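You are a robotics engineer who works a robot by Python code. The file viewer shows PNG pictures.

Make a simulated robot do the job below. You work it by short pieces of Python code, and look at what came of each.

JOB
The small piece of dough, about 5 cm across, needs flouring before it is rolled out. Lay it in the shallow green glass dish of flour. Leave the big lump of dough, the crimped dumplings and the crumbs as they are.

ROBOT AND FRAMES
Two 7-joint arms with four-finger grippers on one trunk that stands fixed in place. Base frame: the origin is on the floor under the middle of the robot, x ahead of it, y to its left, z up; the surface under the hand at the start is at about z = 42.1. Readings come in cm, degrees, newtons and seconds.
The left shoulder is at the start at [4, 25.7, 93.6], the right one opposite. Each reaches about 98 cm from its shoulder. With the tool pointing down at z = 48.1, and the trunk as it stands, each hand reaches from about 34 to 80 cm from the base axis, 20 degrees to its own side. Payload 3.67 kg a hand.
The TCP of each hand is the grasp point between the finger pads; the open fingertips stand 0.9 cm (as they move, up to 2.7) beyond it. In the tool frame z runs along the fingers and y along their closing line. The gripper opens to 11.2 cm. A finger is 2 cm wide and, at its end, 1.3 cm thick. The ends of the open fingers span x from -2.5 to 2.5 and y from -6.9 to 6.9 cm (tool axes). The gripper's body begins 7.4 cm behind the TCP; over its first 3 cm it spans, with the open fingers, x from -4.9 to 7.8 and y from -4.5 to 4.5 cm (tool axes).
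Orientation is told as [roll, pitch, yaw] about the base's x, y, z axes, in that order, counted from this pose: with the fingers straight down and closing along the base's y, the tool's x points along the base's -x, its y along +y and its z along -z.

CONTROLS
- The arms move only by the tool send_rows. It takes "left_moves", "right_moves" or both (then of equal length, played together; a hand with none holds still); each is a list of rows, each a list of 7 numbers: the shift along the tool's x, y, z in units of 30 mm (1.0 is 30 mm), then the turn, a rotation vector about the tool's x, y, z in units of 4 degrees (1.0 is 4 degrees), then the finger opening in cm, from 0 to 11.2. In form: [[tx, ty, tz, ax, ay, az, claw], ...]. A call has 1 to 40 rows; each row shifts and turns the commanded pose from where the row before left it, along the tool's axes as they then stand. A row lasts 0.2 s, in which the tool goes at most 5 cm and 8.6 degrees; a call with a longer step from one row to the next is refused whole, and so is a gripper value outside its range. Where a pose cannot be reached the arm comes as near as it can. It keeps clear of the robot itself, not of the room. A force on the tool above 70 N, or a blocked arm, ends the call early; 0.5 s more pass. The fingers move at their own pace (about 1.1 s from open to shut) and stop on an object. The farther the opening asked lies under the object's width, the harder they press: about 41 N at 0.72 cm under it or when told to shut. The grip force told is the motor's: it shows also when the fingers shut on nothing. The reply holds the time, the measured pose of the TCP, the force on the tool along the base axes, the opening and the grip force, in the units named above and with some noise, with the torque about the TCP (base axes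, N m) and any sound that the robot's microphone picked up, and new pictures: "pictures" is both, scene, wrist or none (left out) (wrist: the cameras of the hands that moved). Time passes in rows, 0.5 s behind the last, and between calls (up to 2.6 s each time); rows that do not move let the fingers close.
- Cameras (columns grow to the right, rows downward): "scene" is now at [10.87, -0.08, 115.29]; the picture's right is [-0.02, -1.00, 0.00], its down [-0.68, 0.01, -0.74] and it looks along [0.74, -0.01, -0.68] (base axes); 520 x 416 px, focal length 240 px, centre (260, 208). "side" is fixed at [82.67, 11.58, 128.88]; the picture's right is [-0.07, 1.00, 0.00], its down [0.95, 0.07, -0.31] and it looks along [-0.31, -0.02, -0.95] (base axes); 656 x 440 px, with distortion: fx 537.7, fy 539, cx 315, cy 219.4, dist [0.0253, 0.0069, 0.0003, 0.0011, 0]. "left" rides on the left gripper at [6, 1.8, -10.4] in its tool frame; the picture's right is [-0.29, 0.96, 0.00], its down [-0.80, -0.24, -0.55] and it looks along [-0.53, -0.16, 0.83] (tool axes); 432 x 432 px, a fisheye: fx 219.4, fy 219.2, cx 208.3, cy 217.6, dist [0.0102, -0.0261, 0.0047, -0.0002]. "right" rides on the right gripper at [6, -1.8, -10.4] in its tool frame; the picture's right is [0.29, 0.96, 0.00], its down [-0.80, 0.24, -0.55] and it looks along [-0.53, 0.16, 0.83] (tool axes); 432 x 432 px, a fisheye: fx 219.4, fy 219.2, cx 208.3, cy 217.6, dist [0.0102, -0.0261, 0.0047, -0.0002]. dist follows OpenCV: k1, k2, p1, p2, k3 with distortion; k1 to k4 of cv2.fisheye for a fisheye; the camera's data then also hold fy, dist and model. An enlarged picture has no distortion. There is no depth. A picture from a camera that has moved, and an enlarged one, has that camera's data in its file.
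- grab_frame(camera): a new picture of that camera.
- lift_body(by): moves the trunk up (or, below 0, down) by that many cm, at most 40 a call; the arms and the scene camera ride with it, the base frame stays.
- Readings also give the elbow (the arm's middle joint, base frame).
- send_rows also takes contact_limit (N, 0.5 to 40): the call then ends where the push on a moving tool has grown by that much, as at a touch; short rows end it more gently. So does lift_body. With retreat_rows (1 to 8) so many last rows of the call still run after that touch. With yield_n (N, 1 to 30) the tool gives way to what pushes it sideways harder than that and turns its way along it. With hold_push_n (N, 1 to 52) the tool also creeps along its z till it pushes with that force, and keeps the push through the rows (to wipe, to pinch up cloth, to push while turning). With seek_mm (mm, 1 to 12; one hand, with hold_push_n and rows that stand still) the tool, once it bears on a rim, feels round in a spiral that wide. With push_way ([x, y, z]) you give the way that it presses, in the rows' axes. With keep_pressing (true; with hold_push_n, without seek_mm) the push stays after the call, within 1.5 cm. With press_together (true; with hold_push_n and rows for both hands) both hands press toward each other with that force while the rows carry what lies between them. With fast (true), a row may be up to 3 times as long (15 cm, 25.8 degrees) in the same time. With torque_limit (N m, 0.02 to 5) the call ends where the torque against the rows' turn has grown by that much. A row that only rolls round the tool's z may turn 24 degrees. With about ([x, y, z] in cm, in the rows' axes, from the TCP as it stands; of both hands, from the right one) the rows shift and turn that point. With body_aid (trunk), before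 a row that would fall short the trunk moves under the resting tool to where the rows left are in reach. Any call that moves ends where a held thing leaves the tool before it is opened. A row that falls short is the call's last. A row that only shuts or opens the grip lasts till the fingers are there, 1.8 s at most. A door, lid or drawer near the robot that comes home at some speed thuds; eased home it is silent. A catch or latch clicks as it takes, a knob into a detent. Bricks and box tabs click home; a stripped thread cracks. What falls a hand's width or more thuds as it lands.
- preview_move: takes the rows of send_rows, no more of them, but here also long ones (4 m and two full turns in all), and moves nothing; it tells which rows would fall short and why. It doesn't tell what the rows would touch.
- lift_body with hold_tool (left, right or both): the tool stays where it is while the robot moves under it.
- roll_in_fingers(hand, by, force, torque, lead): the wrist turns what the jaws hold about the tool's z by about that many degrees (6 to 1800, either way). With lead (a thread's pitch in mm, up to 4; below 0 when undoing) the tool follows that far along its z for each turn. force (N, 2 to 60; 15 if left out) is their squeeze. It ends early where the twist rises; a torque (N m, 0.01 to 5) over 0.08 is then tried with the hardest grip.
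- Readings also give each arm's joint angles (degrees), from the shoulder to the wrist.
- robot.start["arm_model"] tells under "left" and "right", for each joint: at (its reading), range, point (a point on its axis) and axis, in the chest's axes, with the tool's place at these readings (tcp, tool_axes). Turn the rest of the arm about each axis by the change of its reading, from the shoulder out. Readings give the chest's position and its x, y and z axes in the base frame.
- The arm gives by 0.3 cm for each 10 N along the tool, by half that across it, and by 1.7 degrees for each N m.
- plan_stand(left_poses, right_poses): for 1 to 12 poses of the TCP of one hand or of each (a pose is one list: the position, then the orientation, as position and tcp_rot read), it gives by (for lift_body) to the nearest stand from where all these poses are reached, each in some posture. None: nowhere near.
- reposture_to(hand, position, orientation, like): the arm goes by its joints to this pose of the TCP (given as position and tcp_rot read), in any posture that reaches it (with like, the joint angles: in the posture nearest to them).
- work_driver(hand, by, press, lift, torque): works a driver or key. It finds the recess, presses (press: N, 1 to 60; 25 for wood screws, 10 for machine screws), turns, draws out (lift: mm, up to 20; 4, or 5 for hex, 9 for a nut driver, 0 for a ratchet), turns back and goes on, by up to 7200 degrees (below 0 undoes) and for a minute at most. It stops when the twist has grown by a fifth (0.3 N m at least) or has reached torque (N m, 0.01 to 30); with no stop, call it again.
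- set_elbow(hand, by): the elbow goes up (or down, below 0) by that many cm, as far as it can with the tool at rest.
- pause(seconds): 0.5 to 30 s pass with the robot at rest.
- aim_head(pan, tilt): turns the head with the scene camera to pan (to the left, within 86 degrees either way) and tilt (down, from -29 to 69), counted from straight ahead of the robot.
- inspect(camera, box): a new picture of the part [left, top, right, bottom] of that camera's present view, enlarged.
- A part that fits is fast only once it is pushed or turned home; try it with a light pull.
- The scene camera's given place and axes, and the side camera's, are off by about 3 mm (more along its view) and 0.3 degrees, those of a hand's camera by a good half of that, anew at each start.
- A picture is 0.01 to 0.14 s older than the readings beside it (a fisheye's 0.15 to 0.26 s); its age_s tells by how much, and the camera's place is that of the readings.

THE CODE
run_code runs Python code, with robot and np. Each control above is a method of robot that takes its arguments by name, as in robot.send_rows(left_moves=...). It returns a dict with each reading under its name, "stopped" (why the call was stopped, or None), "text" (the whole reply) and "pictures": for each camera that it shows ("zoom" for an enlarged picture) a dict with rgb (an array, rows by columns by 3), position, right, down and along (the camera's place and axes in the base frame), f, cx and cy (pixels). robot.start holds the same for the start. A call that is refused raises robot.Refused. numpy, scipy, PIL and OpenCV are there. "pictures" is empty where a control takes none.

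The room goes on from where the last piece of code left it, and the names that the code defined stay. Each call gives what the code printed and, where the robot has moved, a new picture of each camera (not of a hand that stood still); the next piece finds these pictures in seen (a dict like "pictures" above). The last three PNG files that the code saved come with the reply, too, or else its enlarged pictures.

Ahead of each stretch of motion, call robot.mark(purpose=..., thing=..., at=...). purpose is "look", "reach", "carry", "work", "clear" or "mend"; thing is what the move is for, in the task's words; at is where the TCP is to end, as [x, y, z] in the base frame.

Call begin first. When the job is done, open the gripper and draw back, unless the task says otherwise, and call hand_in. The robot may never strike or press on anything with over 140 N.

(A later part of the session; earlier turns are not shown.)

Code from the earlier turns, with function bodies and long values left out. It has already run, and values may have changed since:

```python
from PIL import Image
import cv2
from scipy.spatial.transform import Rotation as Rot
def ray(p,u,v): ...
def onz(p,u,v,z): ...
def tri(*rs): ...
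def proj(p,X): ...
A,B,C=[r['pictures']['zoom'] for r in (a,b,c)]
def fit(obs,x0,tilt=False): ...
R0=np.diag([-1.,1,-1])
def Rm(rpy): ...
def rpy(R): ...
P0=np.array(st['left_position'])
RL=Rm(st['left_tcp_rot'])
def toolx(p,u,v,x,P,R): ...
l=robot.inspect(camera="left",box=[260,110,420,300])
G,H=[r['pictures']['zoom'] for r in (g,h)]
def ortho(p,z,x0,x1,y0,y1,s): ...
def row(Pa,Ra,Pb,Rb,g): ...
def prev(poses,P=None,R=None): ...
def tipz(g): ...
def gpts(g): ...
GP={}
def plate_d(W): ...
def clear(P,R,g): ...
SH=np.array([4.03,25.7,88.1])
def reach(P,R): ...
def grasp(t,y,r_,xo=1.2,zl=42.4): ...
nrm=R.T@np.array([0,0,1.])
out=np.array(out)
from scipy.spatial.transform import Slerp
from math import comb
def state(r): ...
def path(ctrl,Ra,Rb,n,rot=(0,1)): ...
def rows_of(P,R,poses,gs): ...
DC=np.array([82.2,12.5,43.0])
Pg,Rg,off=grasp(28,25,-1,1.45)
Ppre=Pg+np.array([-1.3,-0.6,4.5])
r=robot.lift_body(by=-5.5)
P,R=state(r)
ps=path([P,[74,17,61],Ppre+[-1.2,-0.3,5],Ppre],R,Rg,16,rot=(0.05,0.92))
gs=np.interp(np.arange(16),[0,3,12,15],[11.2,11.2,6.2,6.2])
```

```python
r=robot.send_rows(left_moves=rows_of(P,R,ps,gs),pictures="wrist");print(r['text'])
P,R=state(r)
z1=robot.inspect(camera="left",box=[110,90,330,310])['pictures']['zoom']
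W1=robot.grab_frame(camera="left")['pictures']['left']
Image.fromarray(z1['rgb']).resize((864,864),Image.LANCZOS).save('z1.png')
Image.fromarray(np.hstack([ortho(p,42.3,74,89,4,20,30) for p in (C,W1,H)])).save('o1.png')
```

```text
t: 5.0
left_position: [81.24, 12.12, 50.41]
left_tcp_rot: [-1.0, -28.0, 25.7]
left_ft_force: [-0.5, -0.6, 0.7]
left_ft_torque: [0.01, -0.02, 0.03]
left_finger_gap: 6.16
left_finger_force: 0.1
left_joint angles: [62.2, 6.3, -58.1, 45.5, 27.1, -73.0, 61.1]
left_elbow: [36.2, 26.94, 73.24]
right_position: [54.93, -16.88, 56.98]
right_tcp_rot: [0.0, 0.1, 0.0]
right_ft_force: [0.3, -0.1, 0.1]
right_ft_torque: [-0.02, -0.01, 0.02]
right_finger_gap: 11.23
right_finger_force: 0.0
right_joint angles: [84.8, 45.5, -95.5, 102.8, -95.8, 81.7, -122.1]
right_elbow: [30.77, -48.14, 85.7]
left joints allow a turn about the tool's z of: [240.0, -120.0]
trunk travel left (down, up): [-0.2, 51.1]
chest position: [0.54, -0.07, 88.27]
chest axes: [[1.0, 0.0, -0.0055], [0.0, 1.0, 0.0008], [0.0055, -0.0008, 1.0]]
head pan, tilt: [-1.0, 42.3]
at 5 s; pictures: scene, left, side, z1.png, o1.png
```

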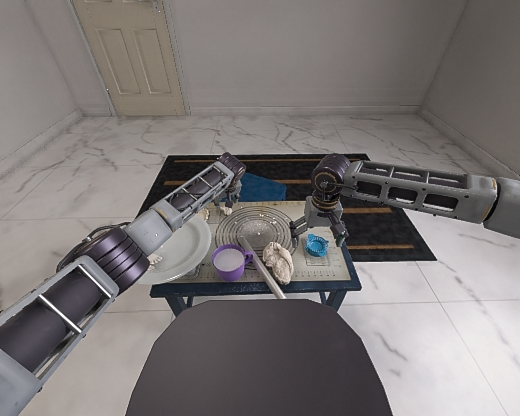

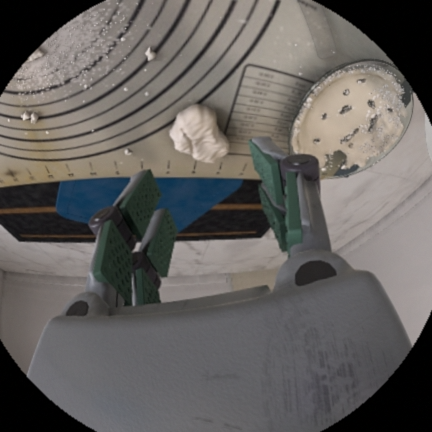

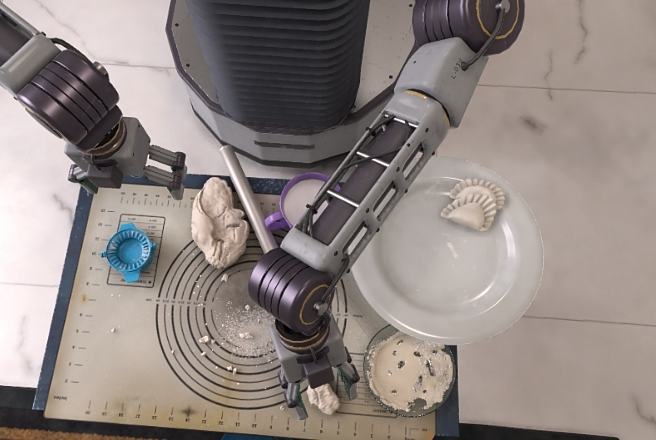

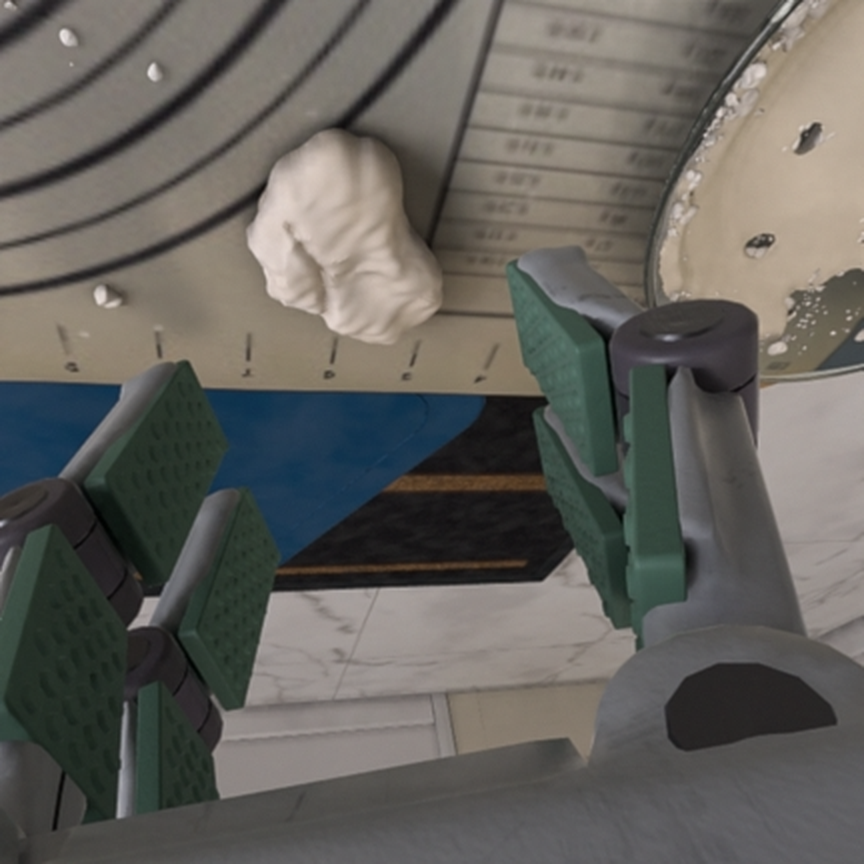

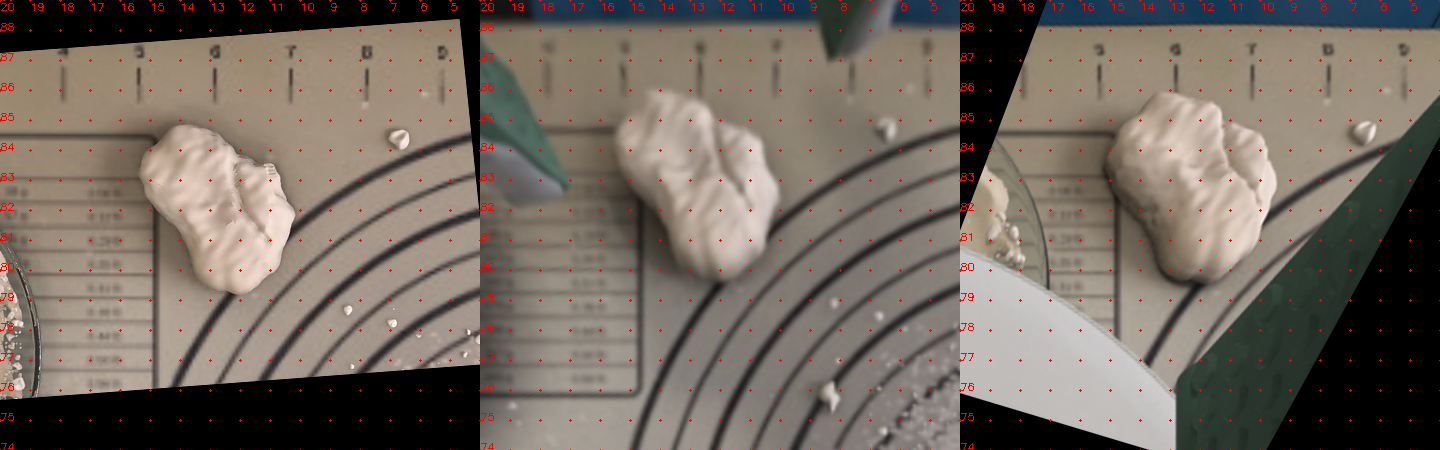

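```python
for uv in [(508,264),(187,360)]: print(toolx(z1,uv[0]/2,uv[1]/2,2.5,P,R),toolx(z1,uv[0]/2,uv[1]/2,2.55,P,R))
z2=robot.inspect(camera="left",box=[275,45,425,195])['pictures']['zoom']
Image.fromarray(z2['rgb']).resize((864,864),Image.LANCZOS).save('z2.png')
Image.fromarray(np.hstack([ortho(p,43.0,69,87,17,34,30) for p in (A,z2)])).save('o2.png')
print('dough top',tri(ray(C,258,174),ray(z1,287/2,224/2)),tri(ray(C,291,245),ray(z1,325/2,285/2)))
print('corner',tri(ray(A,190,147),ray(W1,248,65)))
im=ortho(C,43.0,77,88,6,19,50)
for s in(-1,1):
    for xa,xb in((2.5,.5),(-.5,-2.5)):
        q=np.array([[xa,s*3.1,2.47],[xb,s*3.1,2.47],[xb,s*4.4,2.47],[xa,s*4.4,2.47]])@Rg.T+Pg
        cv2.polylines(im,[np.int32(np.stack([(19-q[:,1])*50,(88-q[:,0])*50],1))],True,(0,160,0),1)
Image.fromarray(im).save('o3.png')
```

```text
[2.5  3.18 1.95] [2.55 3.16 1.77]
[ 2.5  -3.04  2.06] [ 2.55 -2.98  1.88]
dough top (array([81.05, 10.99, 43.75]), [0.09, 0.09]) (array([82.8 , 12.03, 43.62]), [0.07, 0.07])
corner (array([75.8 , 14.86, 42.5 ]), [0.08, 0.08])
at 5 s; pictures: z2.png, o2.png, o3.png
```

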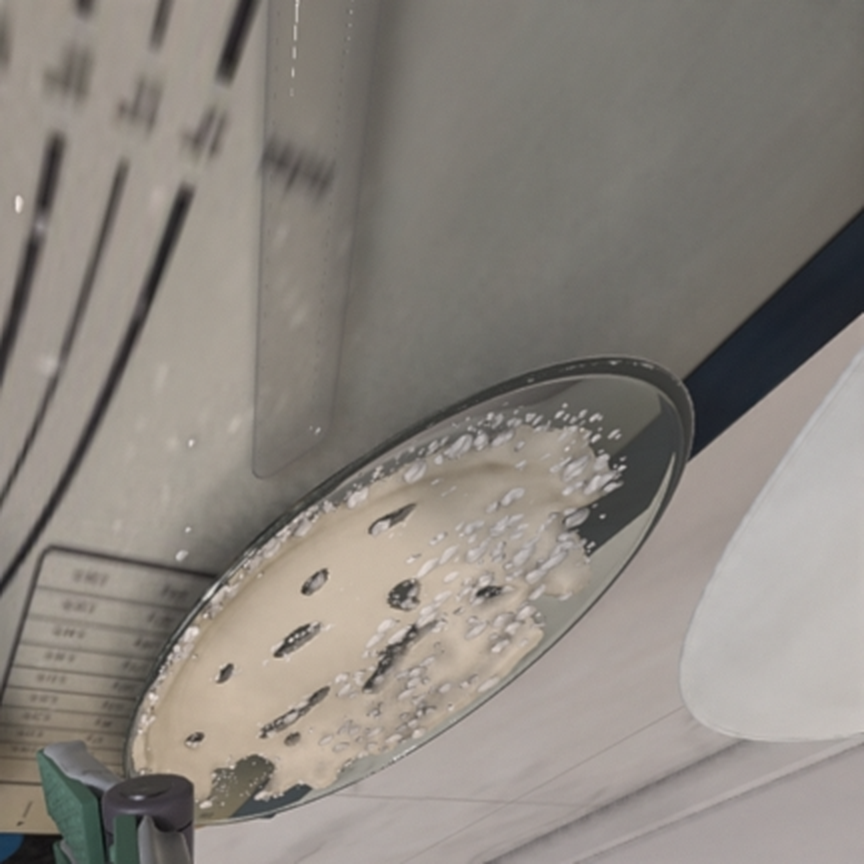

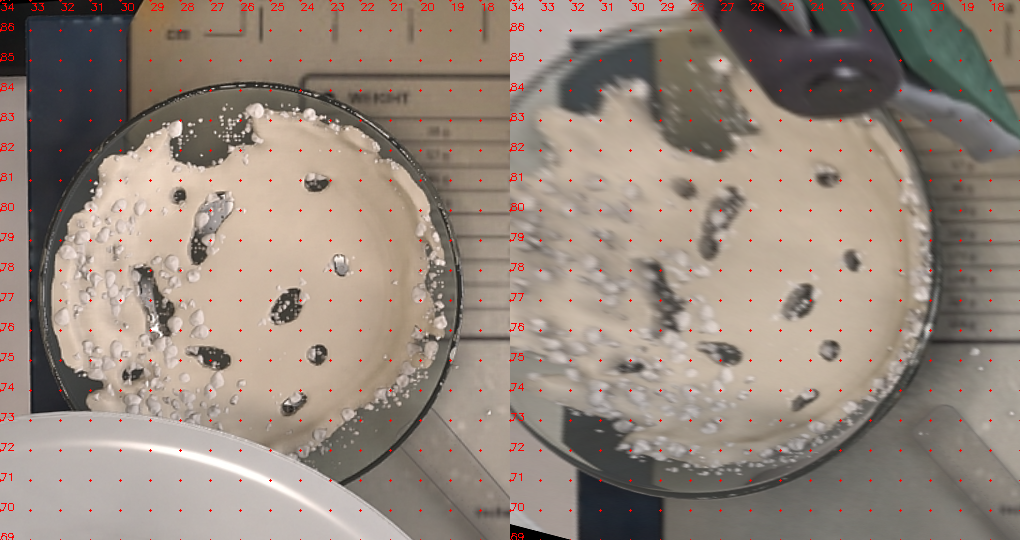

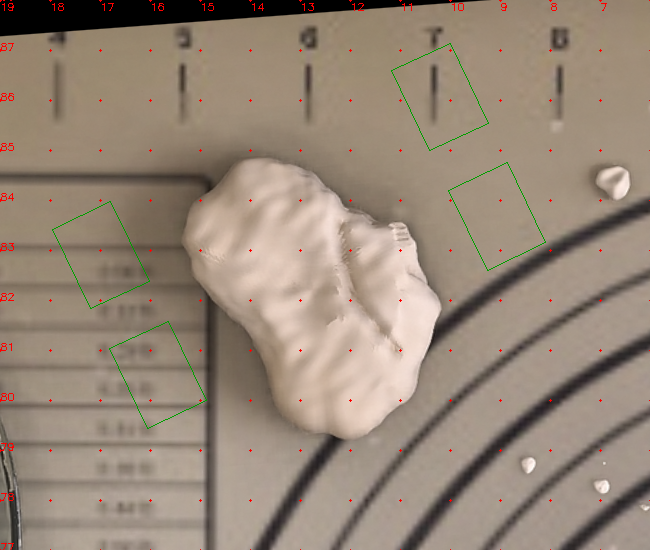

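```python
t1=robot.inspect(camera="left",box=[238,125,330,217])['pictures']['zoom']
t2=robot.inspect(camera="left",box=[85,160,185,260])['pictures']['zoom']
Image.fromarray(t1['rgb']).resize((864,864),Image.LANCZOS).save('t1.png')
Image.fromarray(t2['rgb']).resize((864,864),Image.LANCZOS).save('t2.png')
def tooly(p,u,v,y,P,R):
    o,d=ray(p,u,v);o=R.T@(o-P);d=R.T@d
    return (o+d*(y-o[1])/d[1]).round(2)
print('knuckle',toolx(z1,675/2,320/2,2.5,P,R),toolx(z1,25/2,502/2,2.5,P,R))
for uv in [(187,360),(228,445),(247,490),(281,555),(103,490)]: print(tooly(z1,uv[0]/2,uv[1]/2,-3.08,P,R))
Lz=l['pictures']['zoom']
print(toolx(Lz,63,137.5,2.5,P0,RL),tooly(Lz,63,137.5,5.6,P0,RL),toolx(Lz,208,160,2.5,P0,RL))
```

```text
knuckle [ 2.5   4.48 -2.4 ] [ 2.5  -4.42 -2.4 ]
[ 2.47 -3.08  2.15]
[ 0.52 -3.08  2.19]
[-0.55 -3.08  2.07]
[-2.52 -3.08  2.24]
[ 2.5  -3.08 -2.71]
[2.5  5.84 0.71] [2.71 5.6  0.05] [ 2.5   7.38 -3.87]
at 5 s; pictures: t1.png, t2.png
```

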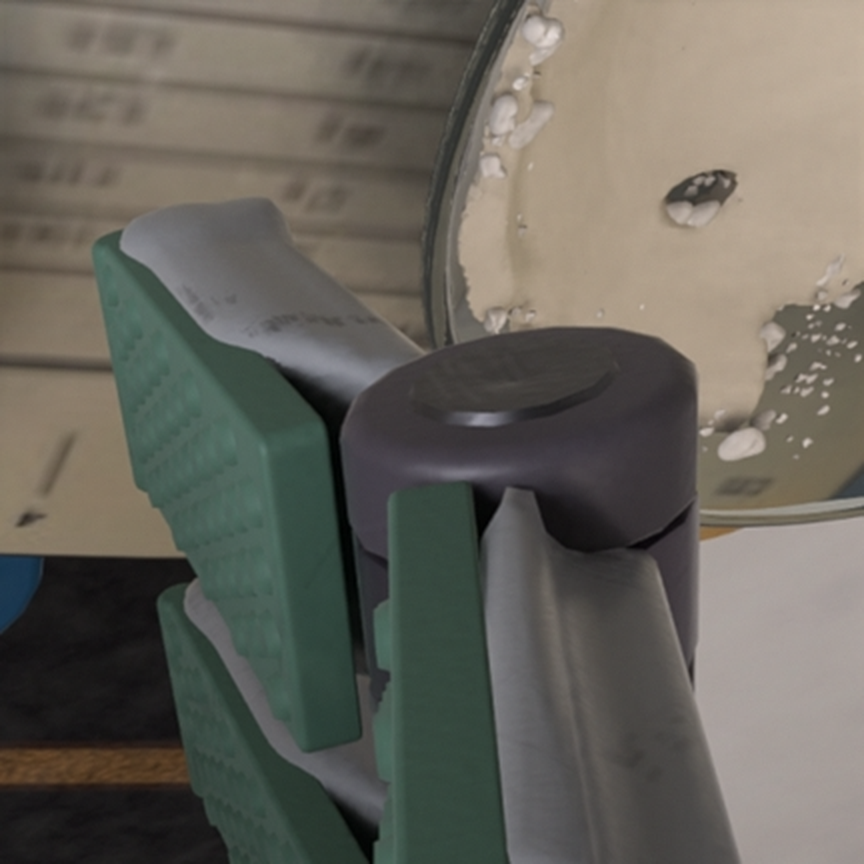

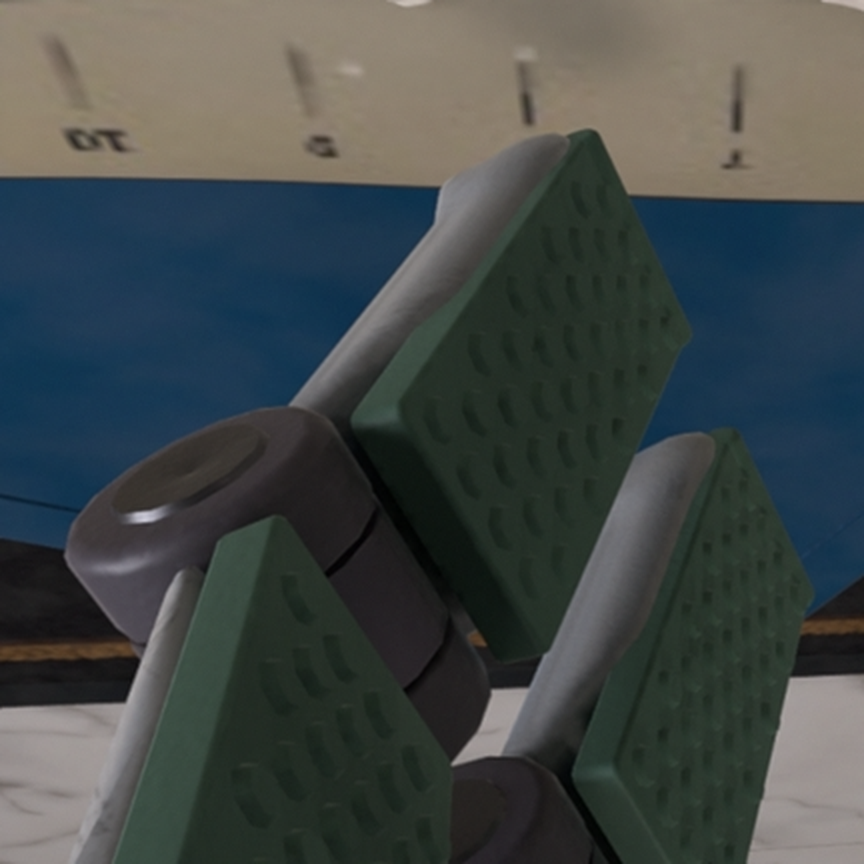

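```python
Pg=np.array([82.3,12.72,45.92])
robot.mark(purpose="reach",thing="small piece of dough",at=Pg.tolist())
ps=path([P,Pg+[-0.2,-0.1,2],Pg],R,Rg,8)
r=robot.send_rows(left_moves=rows_of(P,R,ps,6.2),contact_limit=5)
def show(r): print({k:r[k] for k in ('t','stopped','left_position','left_tcp_rot','left_ft_force','left_finger_gap','left_finger_force')})
show(r);P,R=state(r)
if r['stopped'] is None and np.linalg.norm(P-Pg)<0.45:
    r=robot.send_rows(left_moves=[[0]*6+[g_] for g_ in (5.2,4.4,3.9,3.5,3.5)],pictures="wrist");print(r['text']);P,R=state(r)
z1=robot.inspect(camera="left",box=[120,90,290,260])['pictures']['zoom']
Image.fromarray(z1['rgb']).resize((864,864),Image.LANCZOS).save('z1.png')
z2=robot.inspect(camera="side",box=[270,340,400,440])['pictures']['zoom']
Image.fromarray(z2['rgb']).save('z2.png')
```

```text
{'t': 8.1, 'stopped': None, 'left_position': [82.06, 12.56, 46.09], 'left_tcp_rot': [-1.2, -28.3, 25.2], 'left_ft_force': [-0.9, -0.9, 0.0], 'left_finger_gap': 6.16, 'left_finger_force': 0.1}
t: 10.6
left_position: [82.18, 12.58, 46.08]
left_tcp_rot: [-1.0, -28.3, 25.1]
left_ft_force: [0.3, 0.0, 0.3]
left_mean force: [0.15, -0.24, 0.23]
left_ft_torque: [-0.04, -0.01, 0.03]
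left_finger_gap: 3.45
left_finger_force: 0.7
left_joint angles: [62.1, 2.0, -58.0, 34.3, 26.2, -65.1, 58.6]
left_elbow: [35.84, 23.93, 73.19]
right_position: [54.93, -16.89, 56.97]
right_tcp_rot: [0.0, 0.1, 0.0]
right_ft_force: [-0.4, -0.3, 0.7]
right_mean force: [-0.1, -0.02, 0.03]
right_ft_torque: [0.0, -0.02, 0.01]
right_finger_gap: 11.23
right_finger_force: 0.0
right_joint angles: [84.8, 45.5, -95.5, 102.8, -95.8, 81.7, -122.1]
right_elbow: [30.77, -48.14, 85.7]
left joints allow a turn about the tool's z of: [240.0, -120.0]
trunk travel left (down, up): [-0.2, 51.1]
chest position: [0.54, -0.08, 88.27]
chest axes: [[1.0, 0.0, -0.0055], [0.0, 1.0, 0.0009], [0.0055, -0.0009, 1.0]]
head pan, tilt: [-1.0, 42.3]
at 11 s; pictures: scene, left, side, z1.png, z2.png
```

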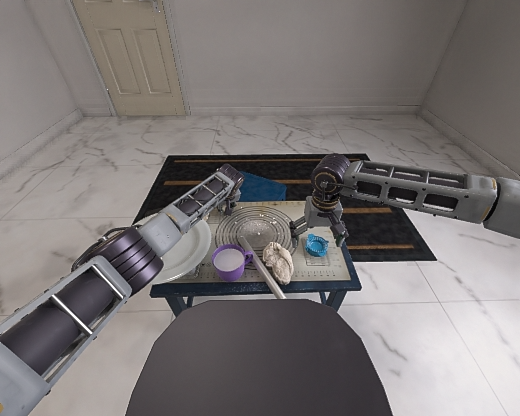

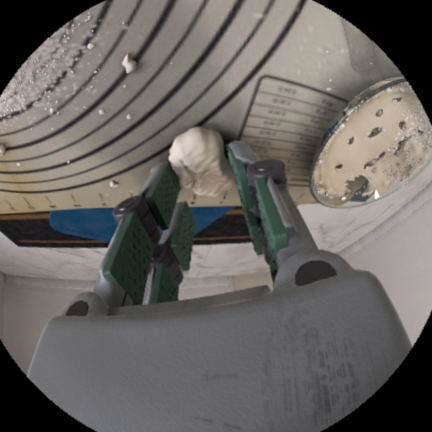

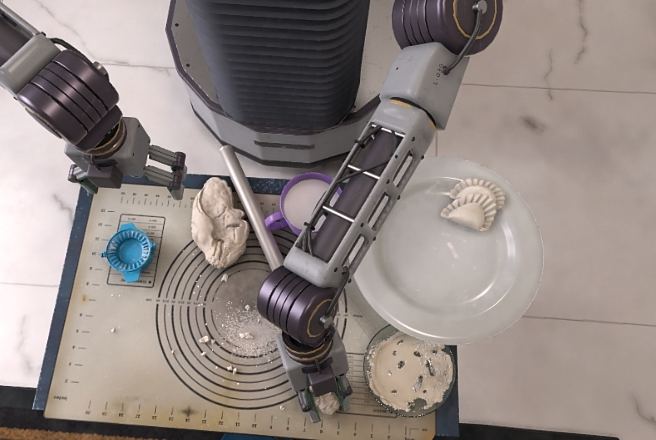

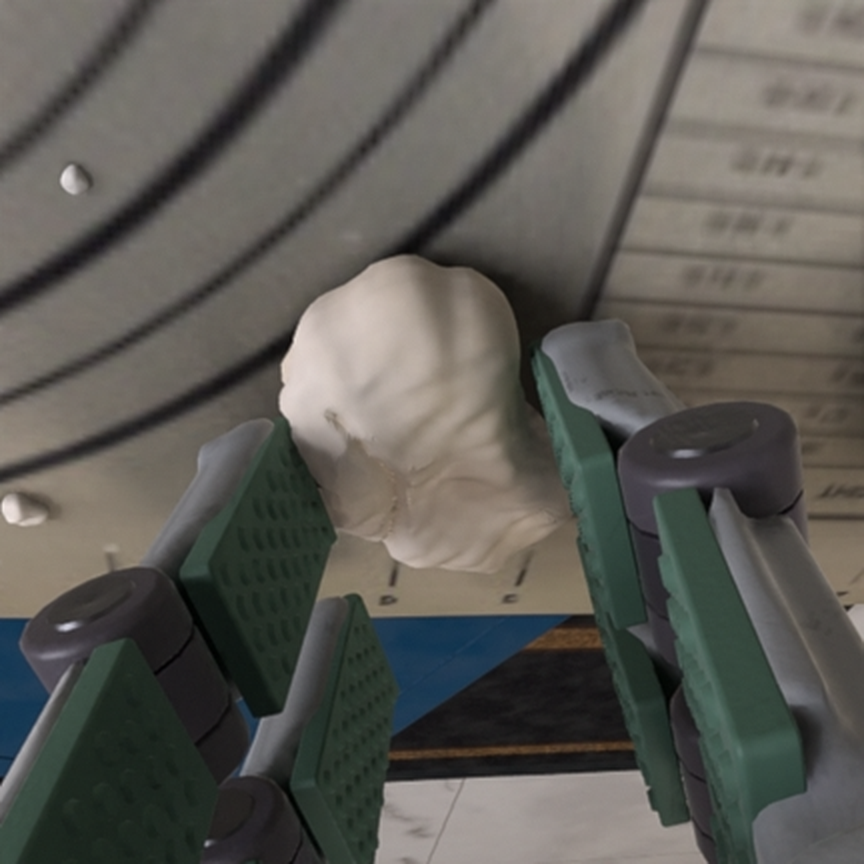

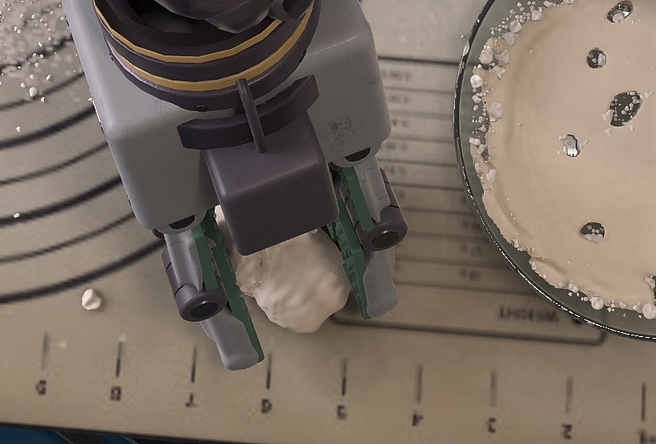

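```python
rows=[row(P,R,P+[0.05,0.03,-0.17],R,3.5)]+[[0]*6+[2.95]]*2
r=robot.send_rows(left_moves=rows,pictures="wrist");show(r);print(r.get('left_mean force'));P,R=state(r)
z1=robot.inspect(camera="left",box=[120,90,290,260])['pictures']['zoom']
Image.fromarray(z1['rgb']).resize((864,864),Image.LANCZOS).save('z1.png')
z2=robot.inspect(camera="side",box=[270,340,400,440])['pictures']['zoom']
Image.fromarray(z2['rgb']).save('z2.png')
```

```text
{'t': 16.1, 'stopped': None, 'left_position': [82.26, 12.59, 45.91], 'left_tcp_rot': [-0.9, -28.2, 25.1], 'left_ft_force': [0.3, -0.7, 1.1], 'left_finger_gap': 2.95, 'left_finger_force': 0.4}
[0.08, -0.57, 0.7]
at 16 s; pictures: scene, left, side, z1.png, z2.png
```

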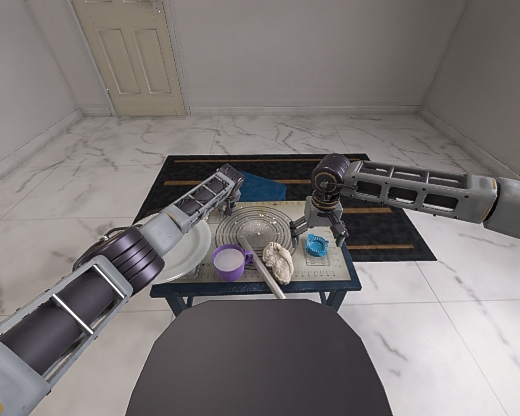

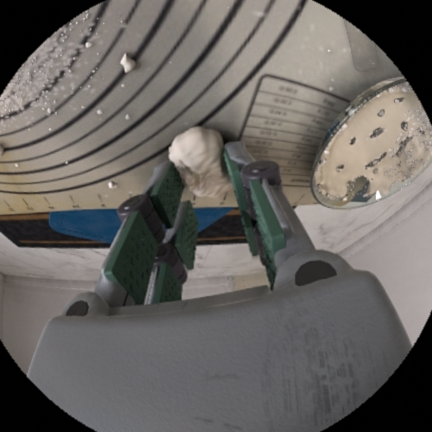

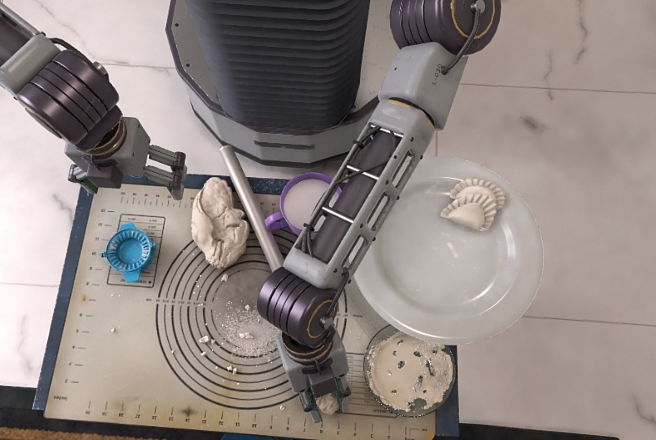

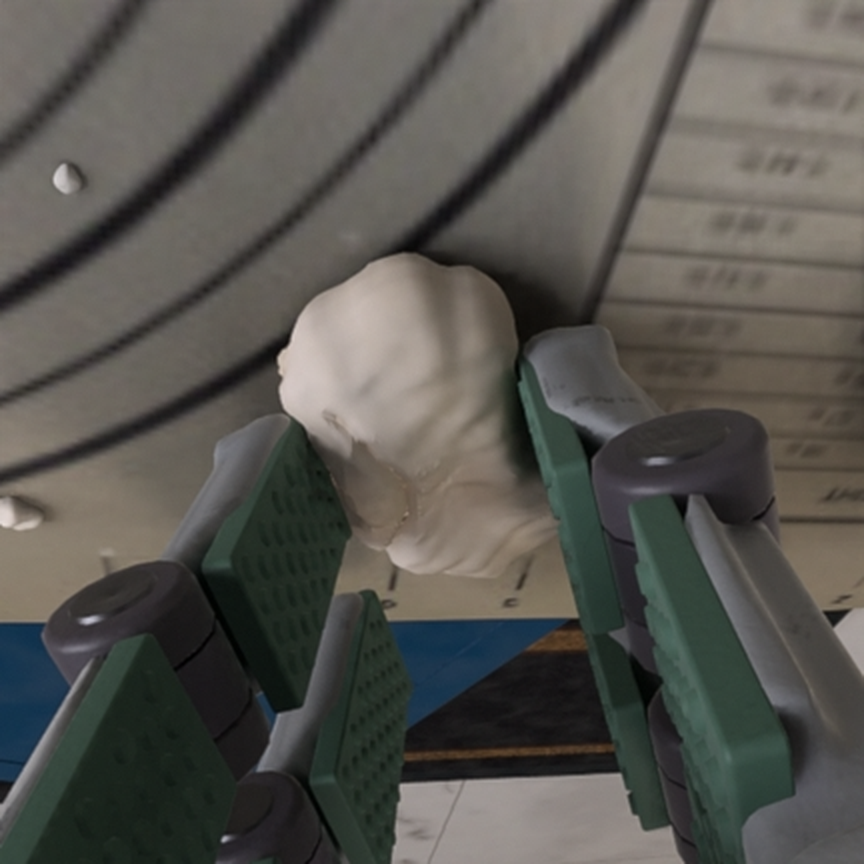

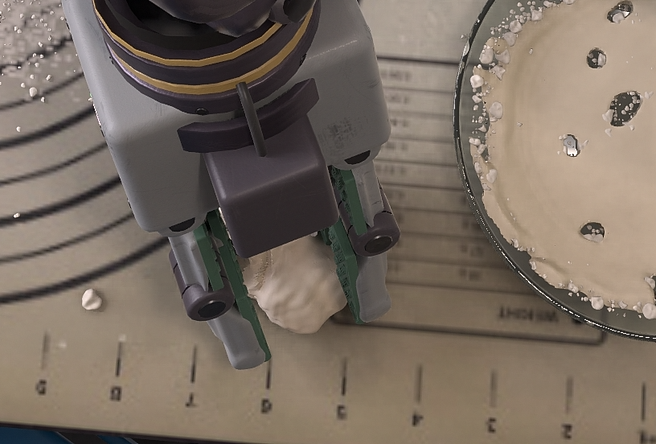

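```python
r=robot.send_rows(left_moves=[[0]*6+[2.5]]);show(r)
P,R=state(r);Pgr,Rgr=P.copy(),R.copy()
Pl=P+[-0.2,0,2.5]
robot.mark(purpose="carry",thing="small piece of dough",at=[79.0,24.9,47.0])
ps=path([P,Pl],R,R,6)
r=robot.send_rows(left_moves=rows_of(P,R,ps,2.5),pictures="wrist");show(r);P,R=state(r)
z1=robot.inspect(camera="left",box=[120,90,290,260])['pictures']['zoom']
Image.fromarray(z1['rgb']).resize((864,864),Image.LANCZOS).save('z1.png')
z2=robot.inspect(camera="side",box=[270,340,400,440])['pictures']['zoom']
Image.fromarray(z2['rgb']).save('z2.png')
z3=robot.inspect(camera="scene",box=[195,180,255,228])['pictures']['zoom']
Image.fromarray(z3['rgb']).save('z3.png')
```

```text
{'t': 16.7, 'stopped': None, 'left_position': [82.22, 12.6, 45.96], 'left_tcp_rot': [-0.9, -28.2, 25.1], 'left_ft_force': [0.4, -0.9, 1.0], 'left_finger_gap': 2.38, 'left_finger_force': 2.0}
{'t': 18.4, 'stopped': None, 'left_position': [81.87, 12.63, 48.44], 'left_tcp_rot': [-0.9, -28.2, 25.1], 'left_ft_force': [-0.7, 0.2, -0.4], 'left_finger_gap': 2.38, 'left_finger_force': 0.6}
at 18 s; pictures: scene, left, side, z1.png, z2.png, z3.png
```

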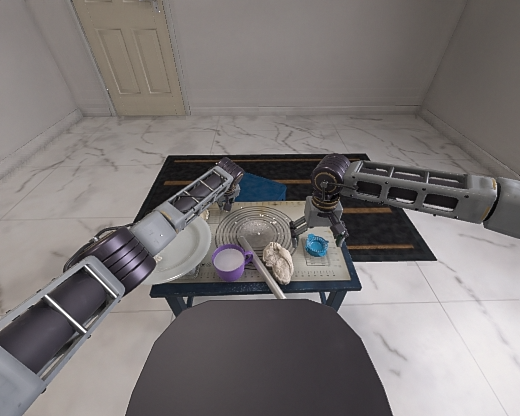

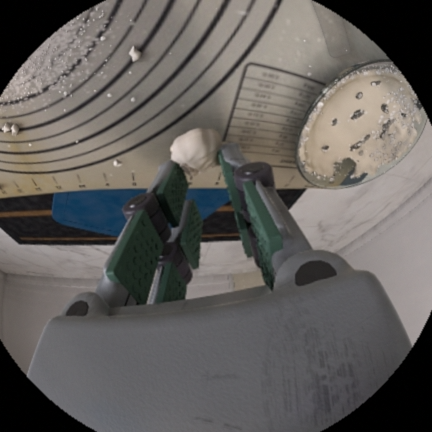

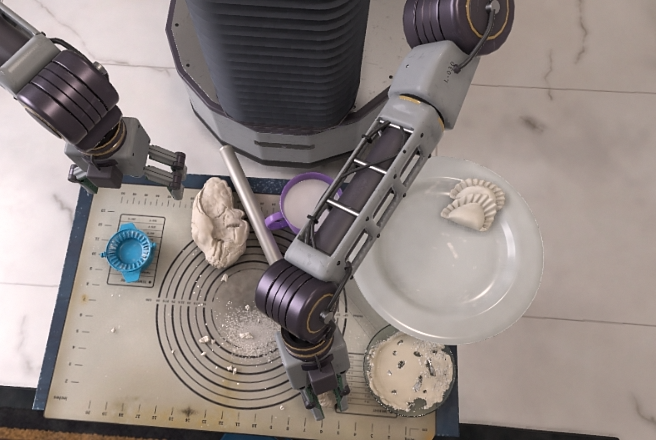

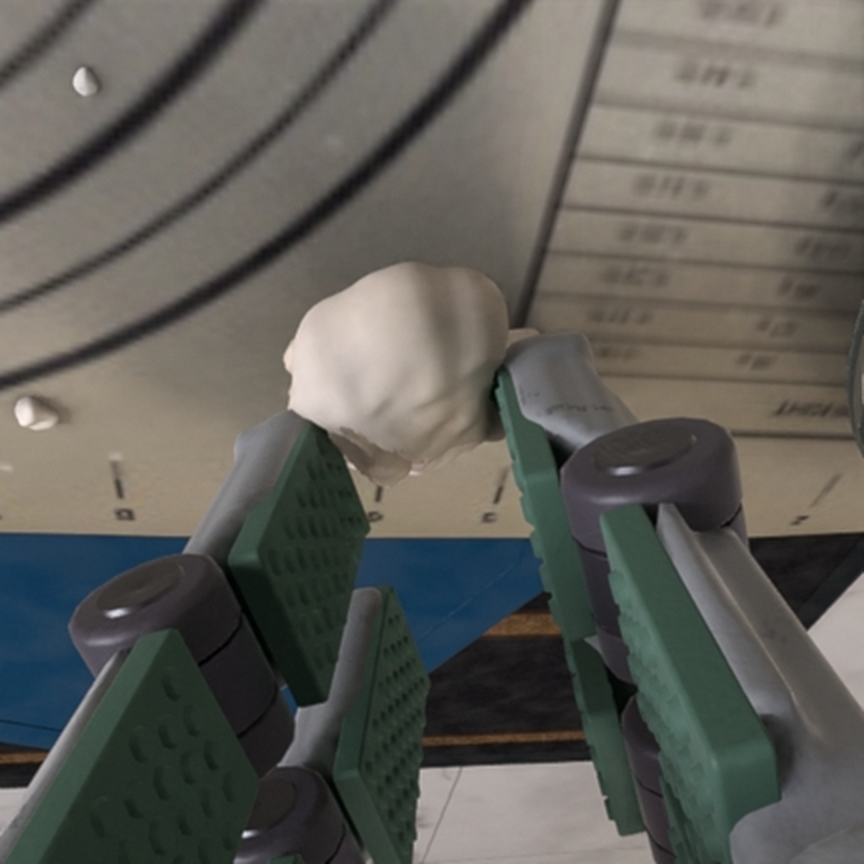

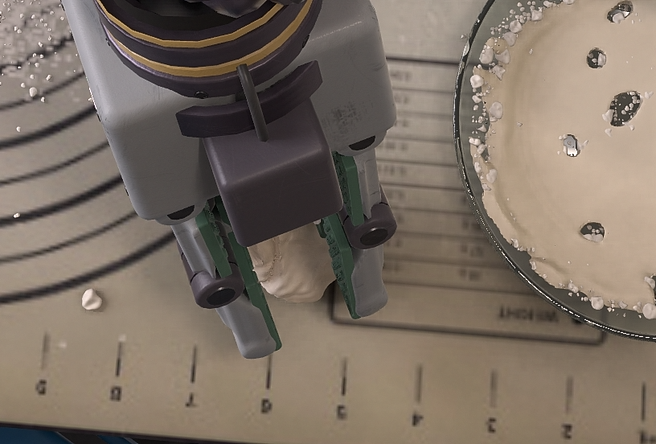

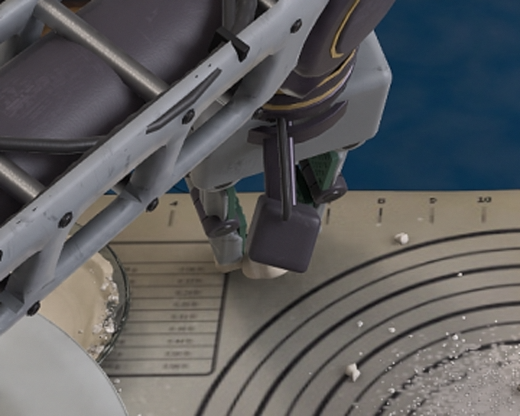

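```python
zz=robot.inspect(camera="left",box=[155,110,245,200]);print(zz['text']);y1=zz['pictures']['zoom']
Image.fromarray(y1['rgb']).resize((864,864),Image.LANCZOS).save('z1.png')
y2=robot.inspect(camera="side",box=[295,375,360,430])['pictures']['zoom']
Image.fromarray(y2['rgb']).save('z2.png')
RR=robot.grab_frame(camera="right")['pictures']['right'];u,v=proj(RR,[82,12.6,44.5])[0];print(u,v)
y3=robot.inspect(camera="right",box=[int(u-30),int(v-30),int(u+30),int(v+30)])['pictures']['zoom']
Image.fromarray(y3['rgb']).save('z3.png')
```

```text
4.23 times; it has an f, cx and cy of its own
301.4226321733742 315.30828446759017
at 18 s; pictures: z1.png, z2.png, z3.png
```

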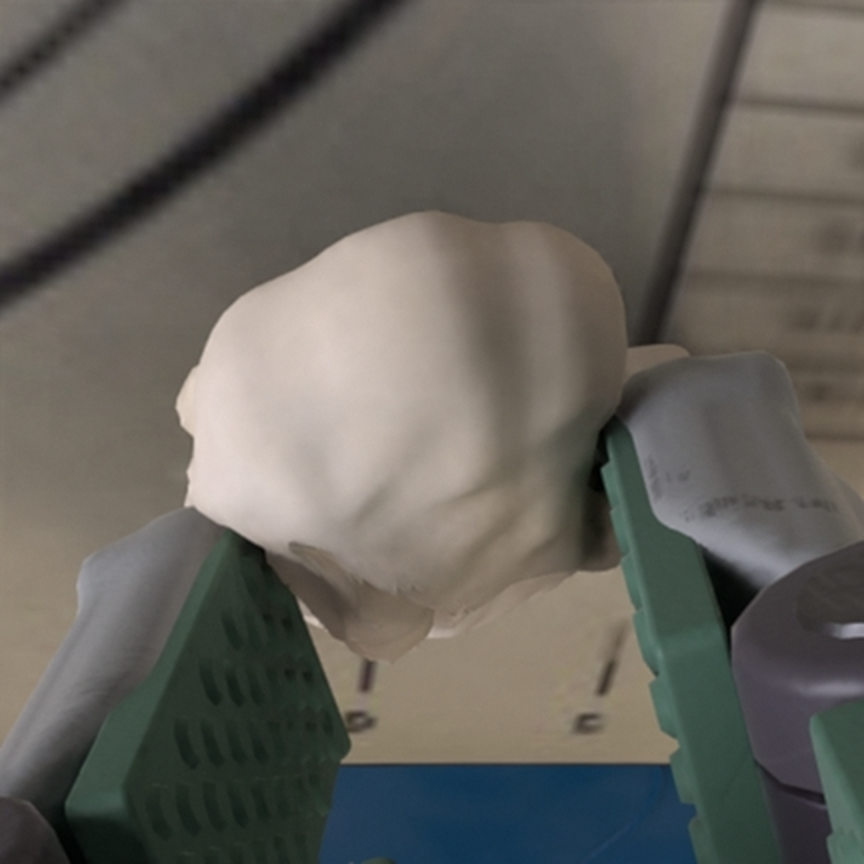

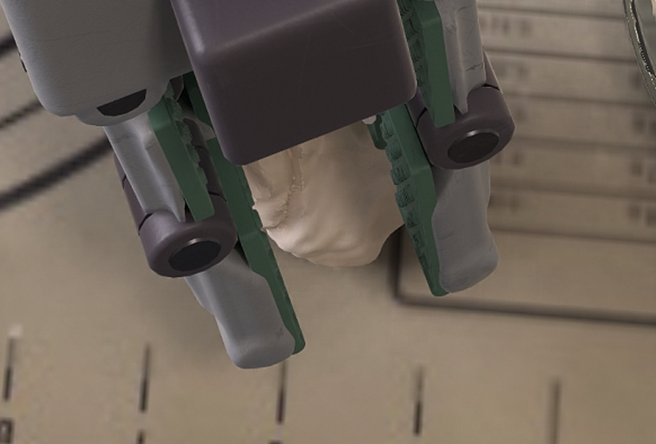

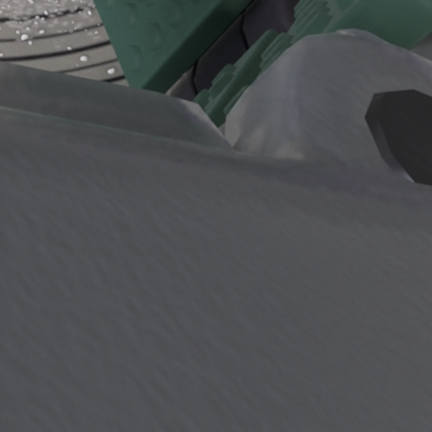

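```python
for a_,b_ in [((298,185),(440,610)),((268,226),(390,660)),((255,203),(345,645))]:
    X,e_=tri(ray(y2,*a_),ray(y1,b_[0]/2,b_[1]/2));print(X,e_,(R.T@(X-P)).round(2))
for X in ([82.8,12.03,43.62],[81.05,10.99,43.75],[83.6,11.6,43.3]): print('before',(Rgr.T@(np.array(X)-Pgr)).round(2))
print(onz(y2,345,266,43.3),P+R@[2.5,0,2.6])
def enh(p,s):
    im=cv2.resize(p['rgb'],None,fx=s,fy=s,interpolation=cv2.INTER_CUBIC)
    lab=cv2.cvtColor(im,cv2.COLOR_RGB2LAB);lab[...,0]=cv2.createCLAHE(3,(4,4)).apply(lab[...,0]);return cv2.cvtColor(lab,cv2.COLOR_LAB2RGB)
y4=robot.inspect(camera="scene",box=[212,198,238,219])['pictures']['zoom']
y5=robot.inspect(camera="left",box=[155,110,245,200])['pictures']['zoom']
Image.fromarray(enh(y4,1.5)).save('z1.png');Image.fromarray(enh(y2,1.5)).save('z2.png');Image.fromarray(enh(y5,2)).save('z3.png')
```

```text
[82.59 12.73 44.96] [0.15, 0.15] [ 1.03 -0.16  3.4 ]
[83.31 12.33 44.86] [0.05, 0.05] [ 0.65 -0.82  3.72]
[82.94 11.99 45.03] [0.12, 0.12] [ 1.   -0.98  3.35]
before [ 0.86 -0.73  2.21]
before [ 2.58 -0.94  1.14]
before [ 0.53 -1.45  2.76]
[83.9037385  13.85554423 43.3       ] [81.00459515 12.1795171  44.9675168 ]
at 18 s; pictures: z1.png, z2.png, z3.png
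```

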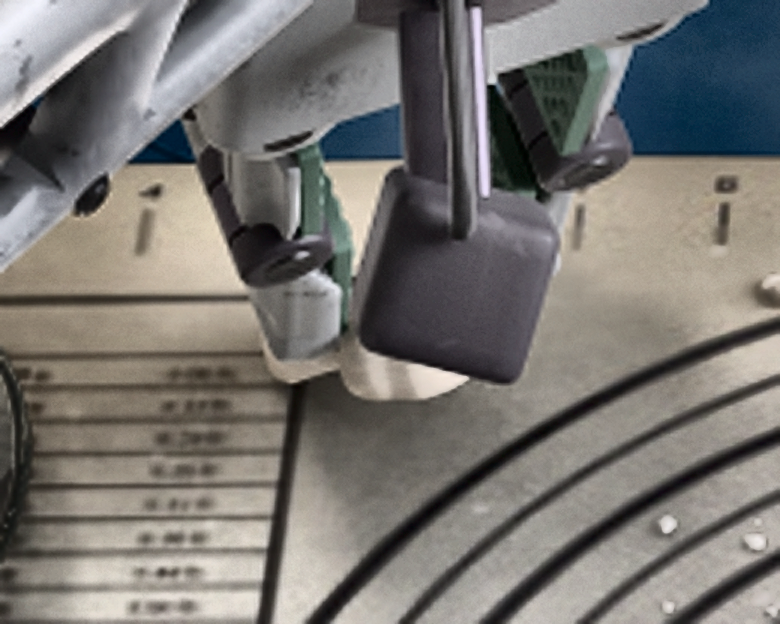

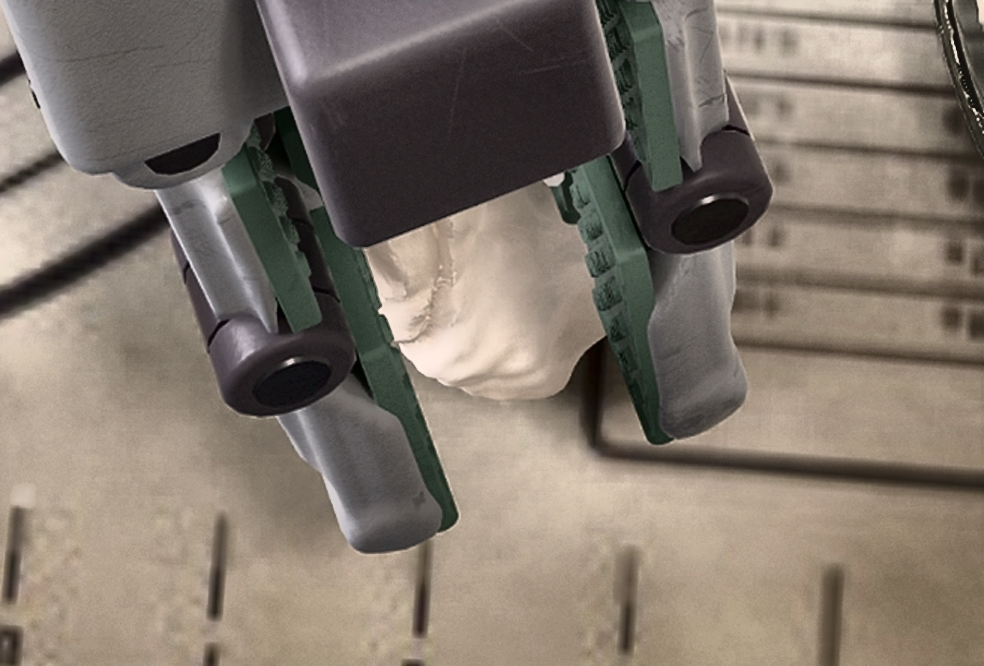

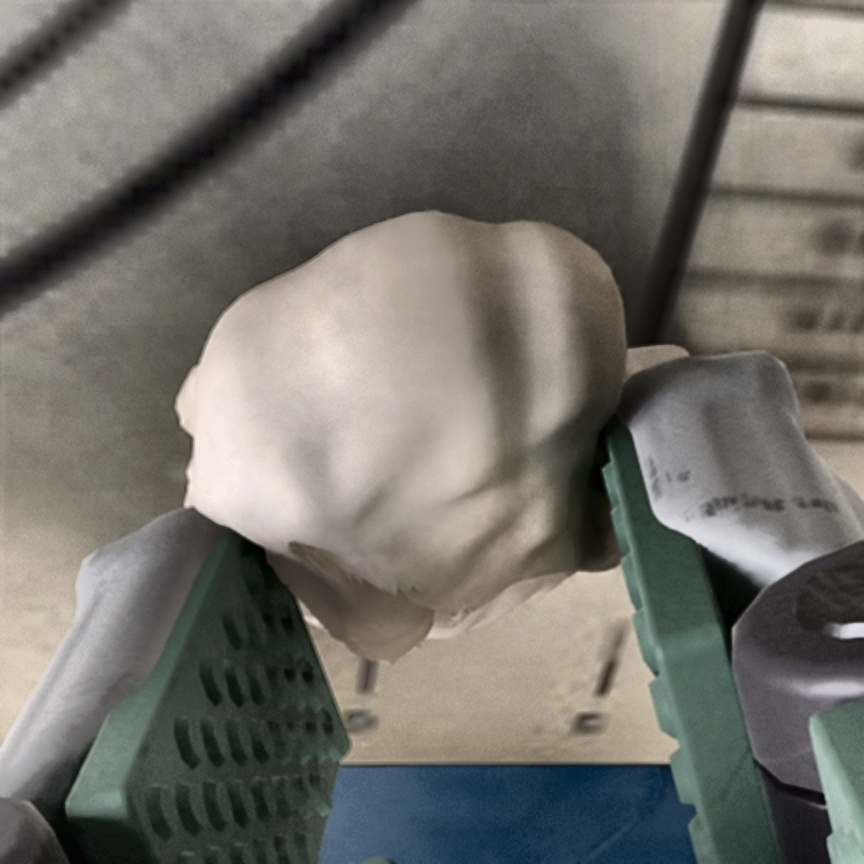

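```python
def Rt(y,t,r_=0): return Rot.from_euler('ZXY',[y,r_,-t],degrees=True).as_matrix()@R0
PIN=np.array([2.3,0,2.3])
Rh=Rt(-8,19);Ph=np.array([78.6,25.1,47.4])-Rh@PIN
ps=path([P,P+[0,0,6.2],(P+Ph)/2*[1,1,0]+[0,0,54.0],Ph+[0,0.3,4.6],Ph],R,Rh,18,rot=(0.12,0.85))
for p_,r_ in ps:
    q=p_+r_@PIN;print(p_.round(1),q.round(1),round(np.hypot(q[0]+1-77.4,q[1]-25.4),1),rpy(r_).round(0),round(clear(p_,r_,2.1)[0],1),round(reach(p_,r_),1))
rows=rows_of(P,R,ps,2.1)
pv=robot.preview_move(left_moves=rows)['text'];print(pv)
if pv.startswith('every'):
    robot.mark(purpose="carry",thing="small piece of dough",at=Ph.round(1).tolist())
    r=robot.send_rows(left_moves=rows,pictures="wrist");print(r['text']);P,R=state(r)
    y1=robot.inspect(camera="left",box=[110,60,300,250])['pictures']['zoom']
    Image.fromarray(y1['rgb']).resize((864,864),Image.LANCZOS).save('z1.png')
    y2=robot.inspect(camera="side",box=[340,320,480,430])['pictures']['zoom']
    Image.fromarray(y2['rgb']).save('z2.png')
```

```text
[81.9 12.6 48.8] [81.  12.2 45.7] 14.0 [ -1. -28.  25.] 6.8 73.1
[81.9 12.7 49.4] [81.  12.3 46.3] 13.9 [ -1. -28.  25.] 7.0 72.9
[81.8 12.8 50.1] [81.  12.4 47. ] 13.8 [ -1. -28.  25.] 7.3 72.7
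[81.8 13.2 51. ] [80.9 12.8 47.9] 13.4 [ -1. -28.  24.] 7.5 72.3
[81.7 13.8 51.8] [80.8 13.4 48.7] 12.8 [ -0. -27.  21.] 7.7 71.8
[81.6 14.6 52.6] [80.6 14.3 49.5] 11.9 [ -0. -26.  18.] 7.6 71.3
[81.4 15.7 53.2] [80.3 15.5 50.1] 10.7 [  0. -25.  14.] 7.2 70.9
[81.2 16.9 53.5] [80.1 16.7 50.5] 9.4 [  0. -24.  11.] 6.7 70.5
[81.  18.2 53.8] [79.8 18.1 50.7] 8.1 [  0. -23.   8.] 6.2 70.2
[80.8 19.5 53.8] [79.6 19.5 50.8] 6.7 [  0. -22.   4.] 5.7 70.1
[80.6 20.8 53.8] [79.3 20.8 50.8] 5.4 [  0. -22.   1.] 5.2 70.0
[80.5 22.  53.6] [79.1 22.1 50.6] 4.3 [  0. -21.  -2.] 4.8 70.1
[80.3 23.1 53.2] [78.9 23.3 50.3] 3.3 [  0. -20.  -5.] 4.4 70.2
[80.2 24.  52.7] [78.8 24.2 49.7] 2.6 [  0. -19.  -8.] 4.2 70.5
[80.1 24.6 52. ] [78.7 24.8 49. ] 2.3 [  0. -19.  -8.] 3.7 70.6
[80.  24.8 51.2] [78.6 25.  48.3] 2.2 [  0. -19.  -8.] 3.4 70.7
[80.  24.9 50.7] [78.6 25.1 47.8] 2.2 [  0. -19.  -8.] 3.2 70.8
[80.  24.9 50.3] [78.6 25.1 47.4] 2.2 [  0. -19.  -8.] 3.1 70.9
every row is in reach
t: 22.5
left_position: [80.0, 25.03, 50.31]
left_tcp_rot: [-0.1, -18.9, -7.7]
left_ft_force: [0.4, -0.6, 0.2]
left_ft_torque: [-0.03, 0.0, 0.01]
left_finger_gap: 1.91
left_finger_force: 0.1
left_joint angles: [59.7, 22.1, -51.2, 51.2, 48.5, -72.0, 11.9]
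left_elbow: [34.09, 36.56, 73.21]
right_position: [54.93, -16.84, 56.98]
right_tcp_rot: [0.0, 0.1, 0.0]
right_ft_force: [0.0, -0.1, -0.5]
right_ft_torque: [0.0, 0.0, 0.04]
right_finger_gap: 11.23
right_finger_force: 0.1
right_joint angles: [84.8, 45.5, -95.5, 102.8, -95.8, 81.7, -122.1]
right_elbow: [30.77, -48.14, 85.7]
left joints allow a turn about the tool's z of: [190.0, -170.0]
trunk travel left (down, up): [-0.2, 51.1]
chest position: [0.46, -0.07, 88.12]
chest axes: [[1.0, 0.0, -0.0055], [0.0, 1.0, 0.0001], [0.0055, -0.0001, 1.0]]
head pan, tilt: [-1.0, 42.3]
at 23 s; pictures: scene, left, side, z1.png, z2.png
```

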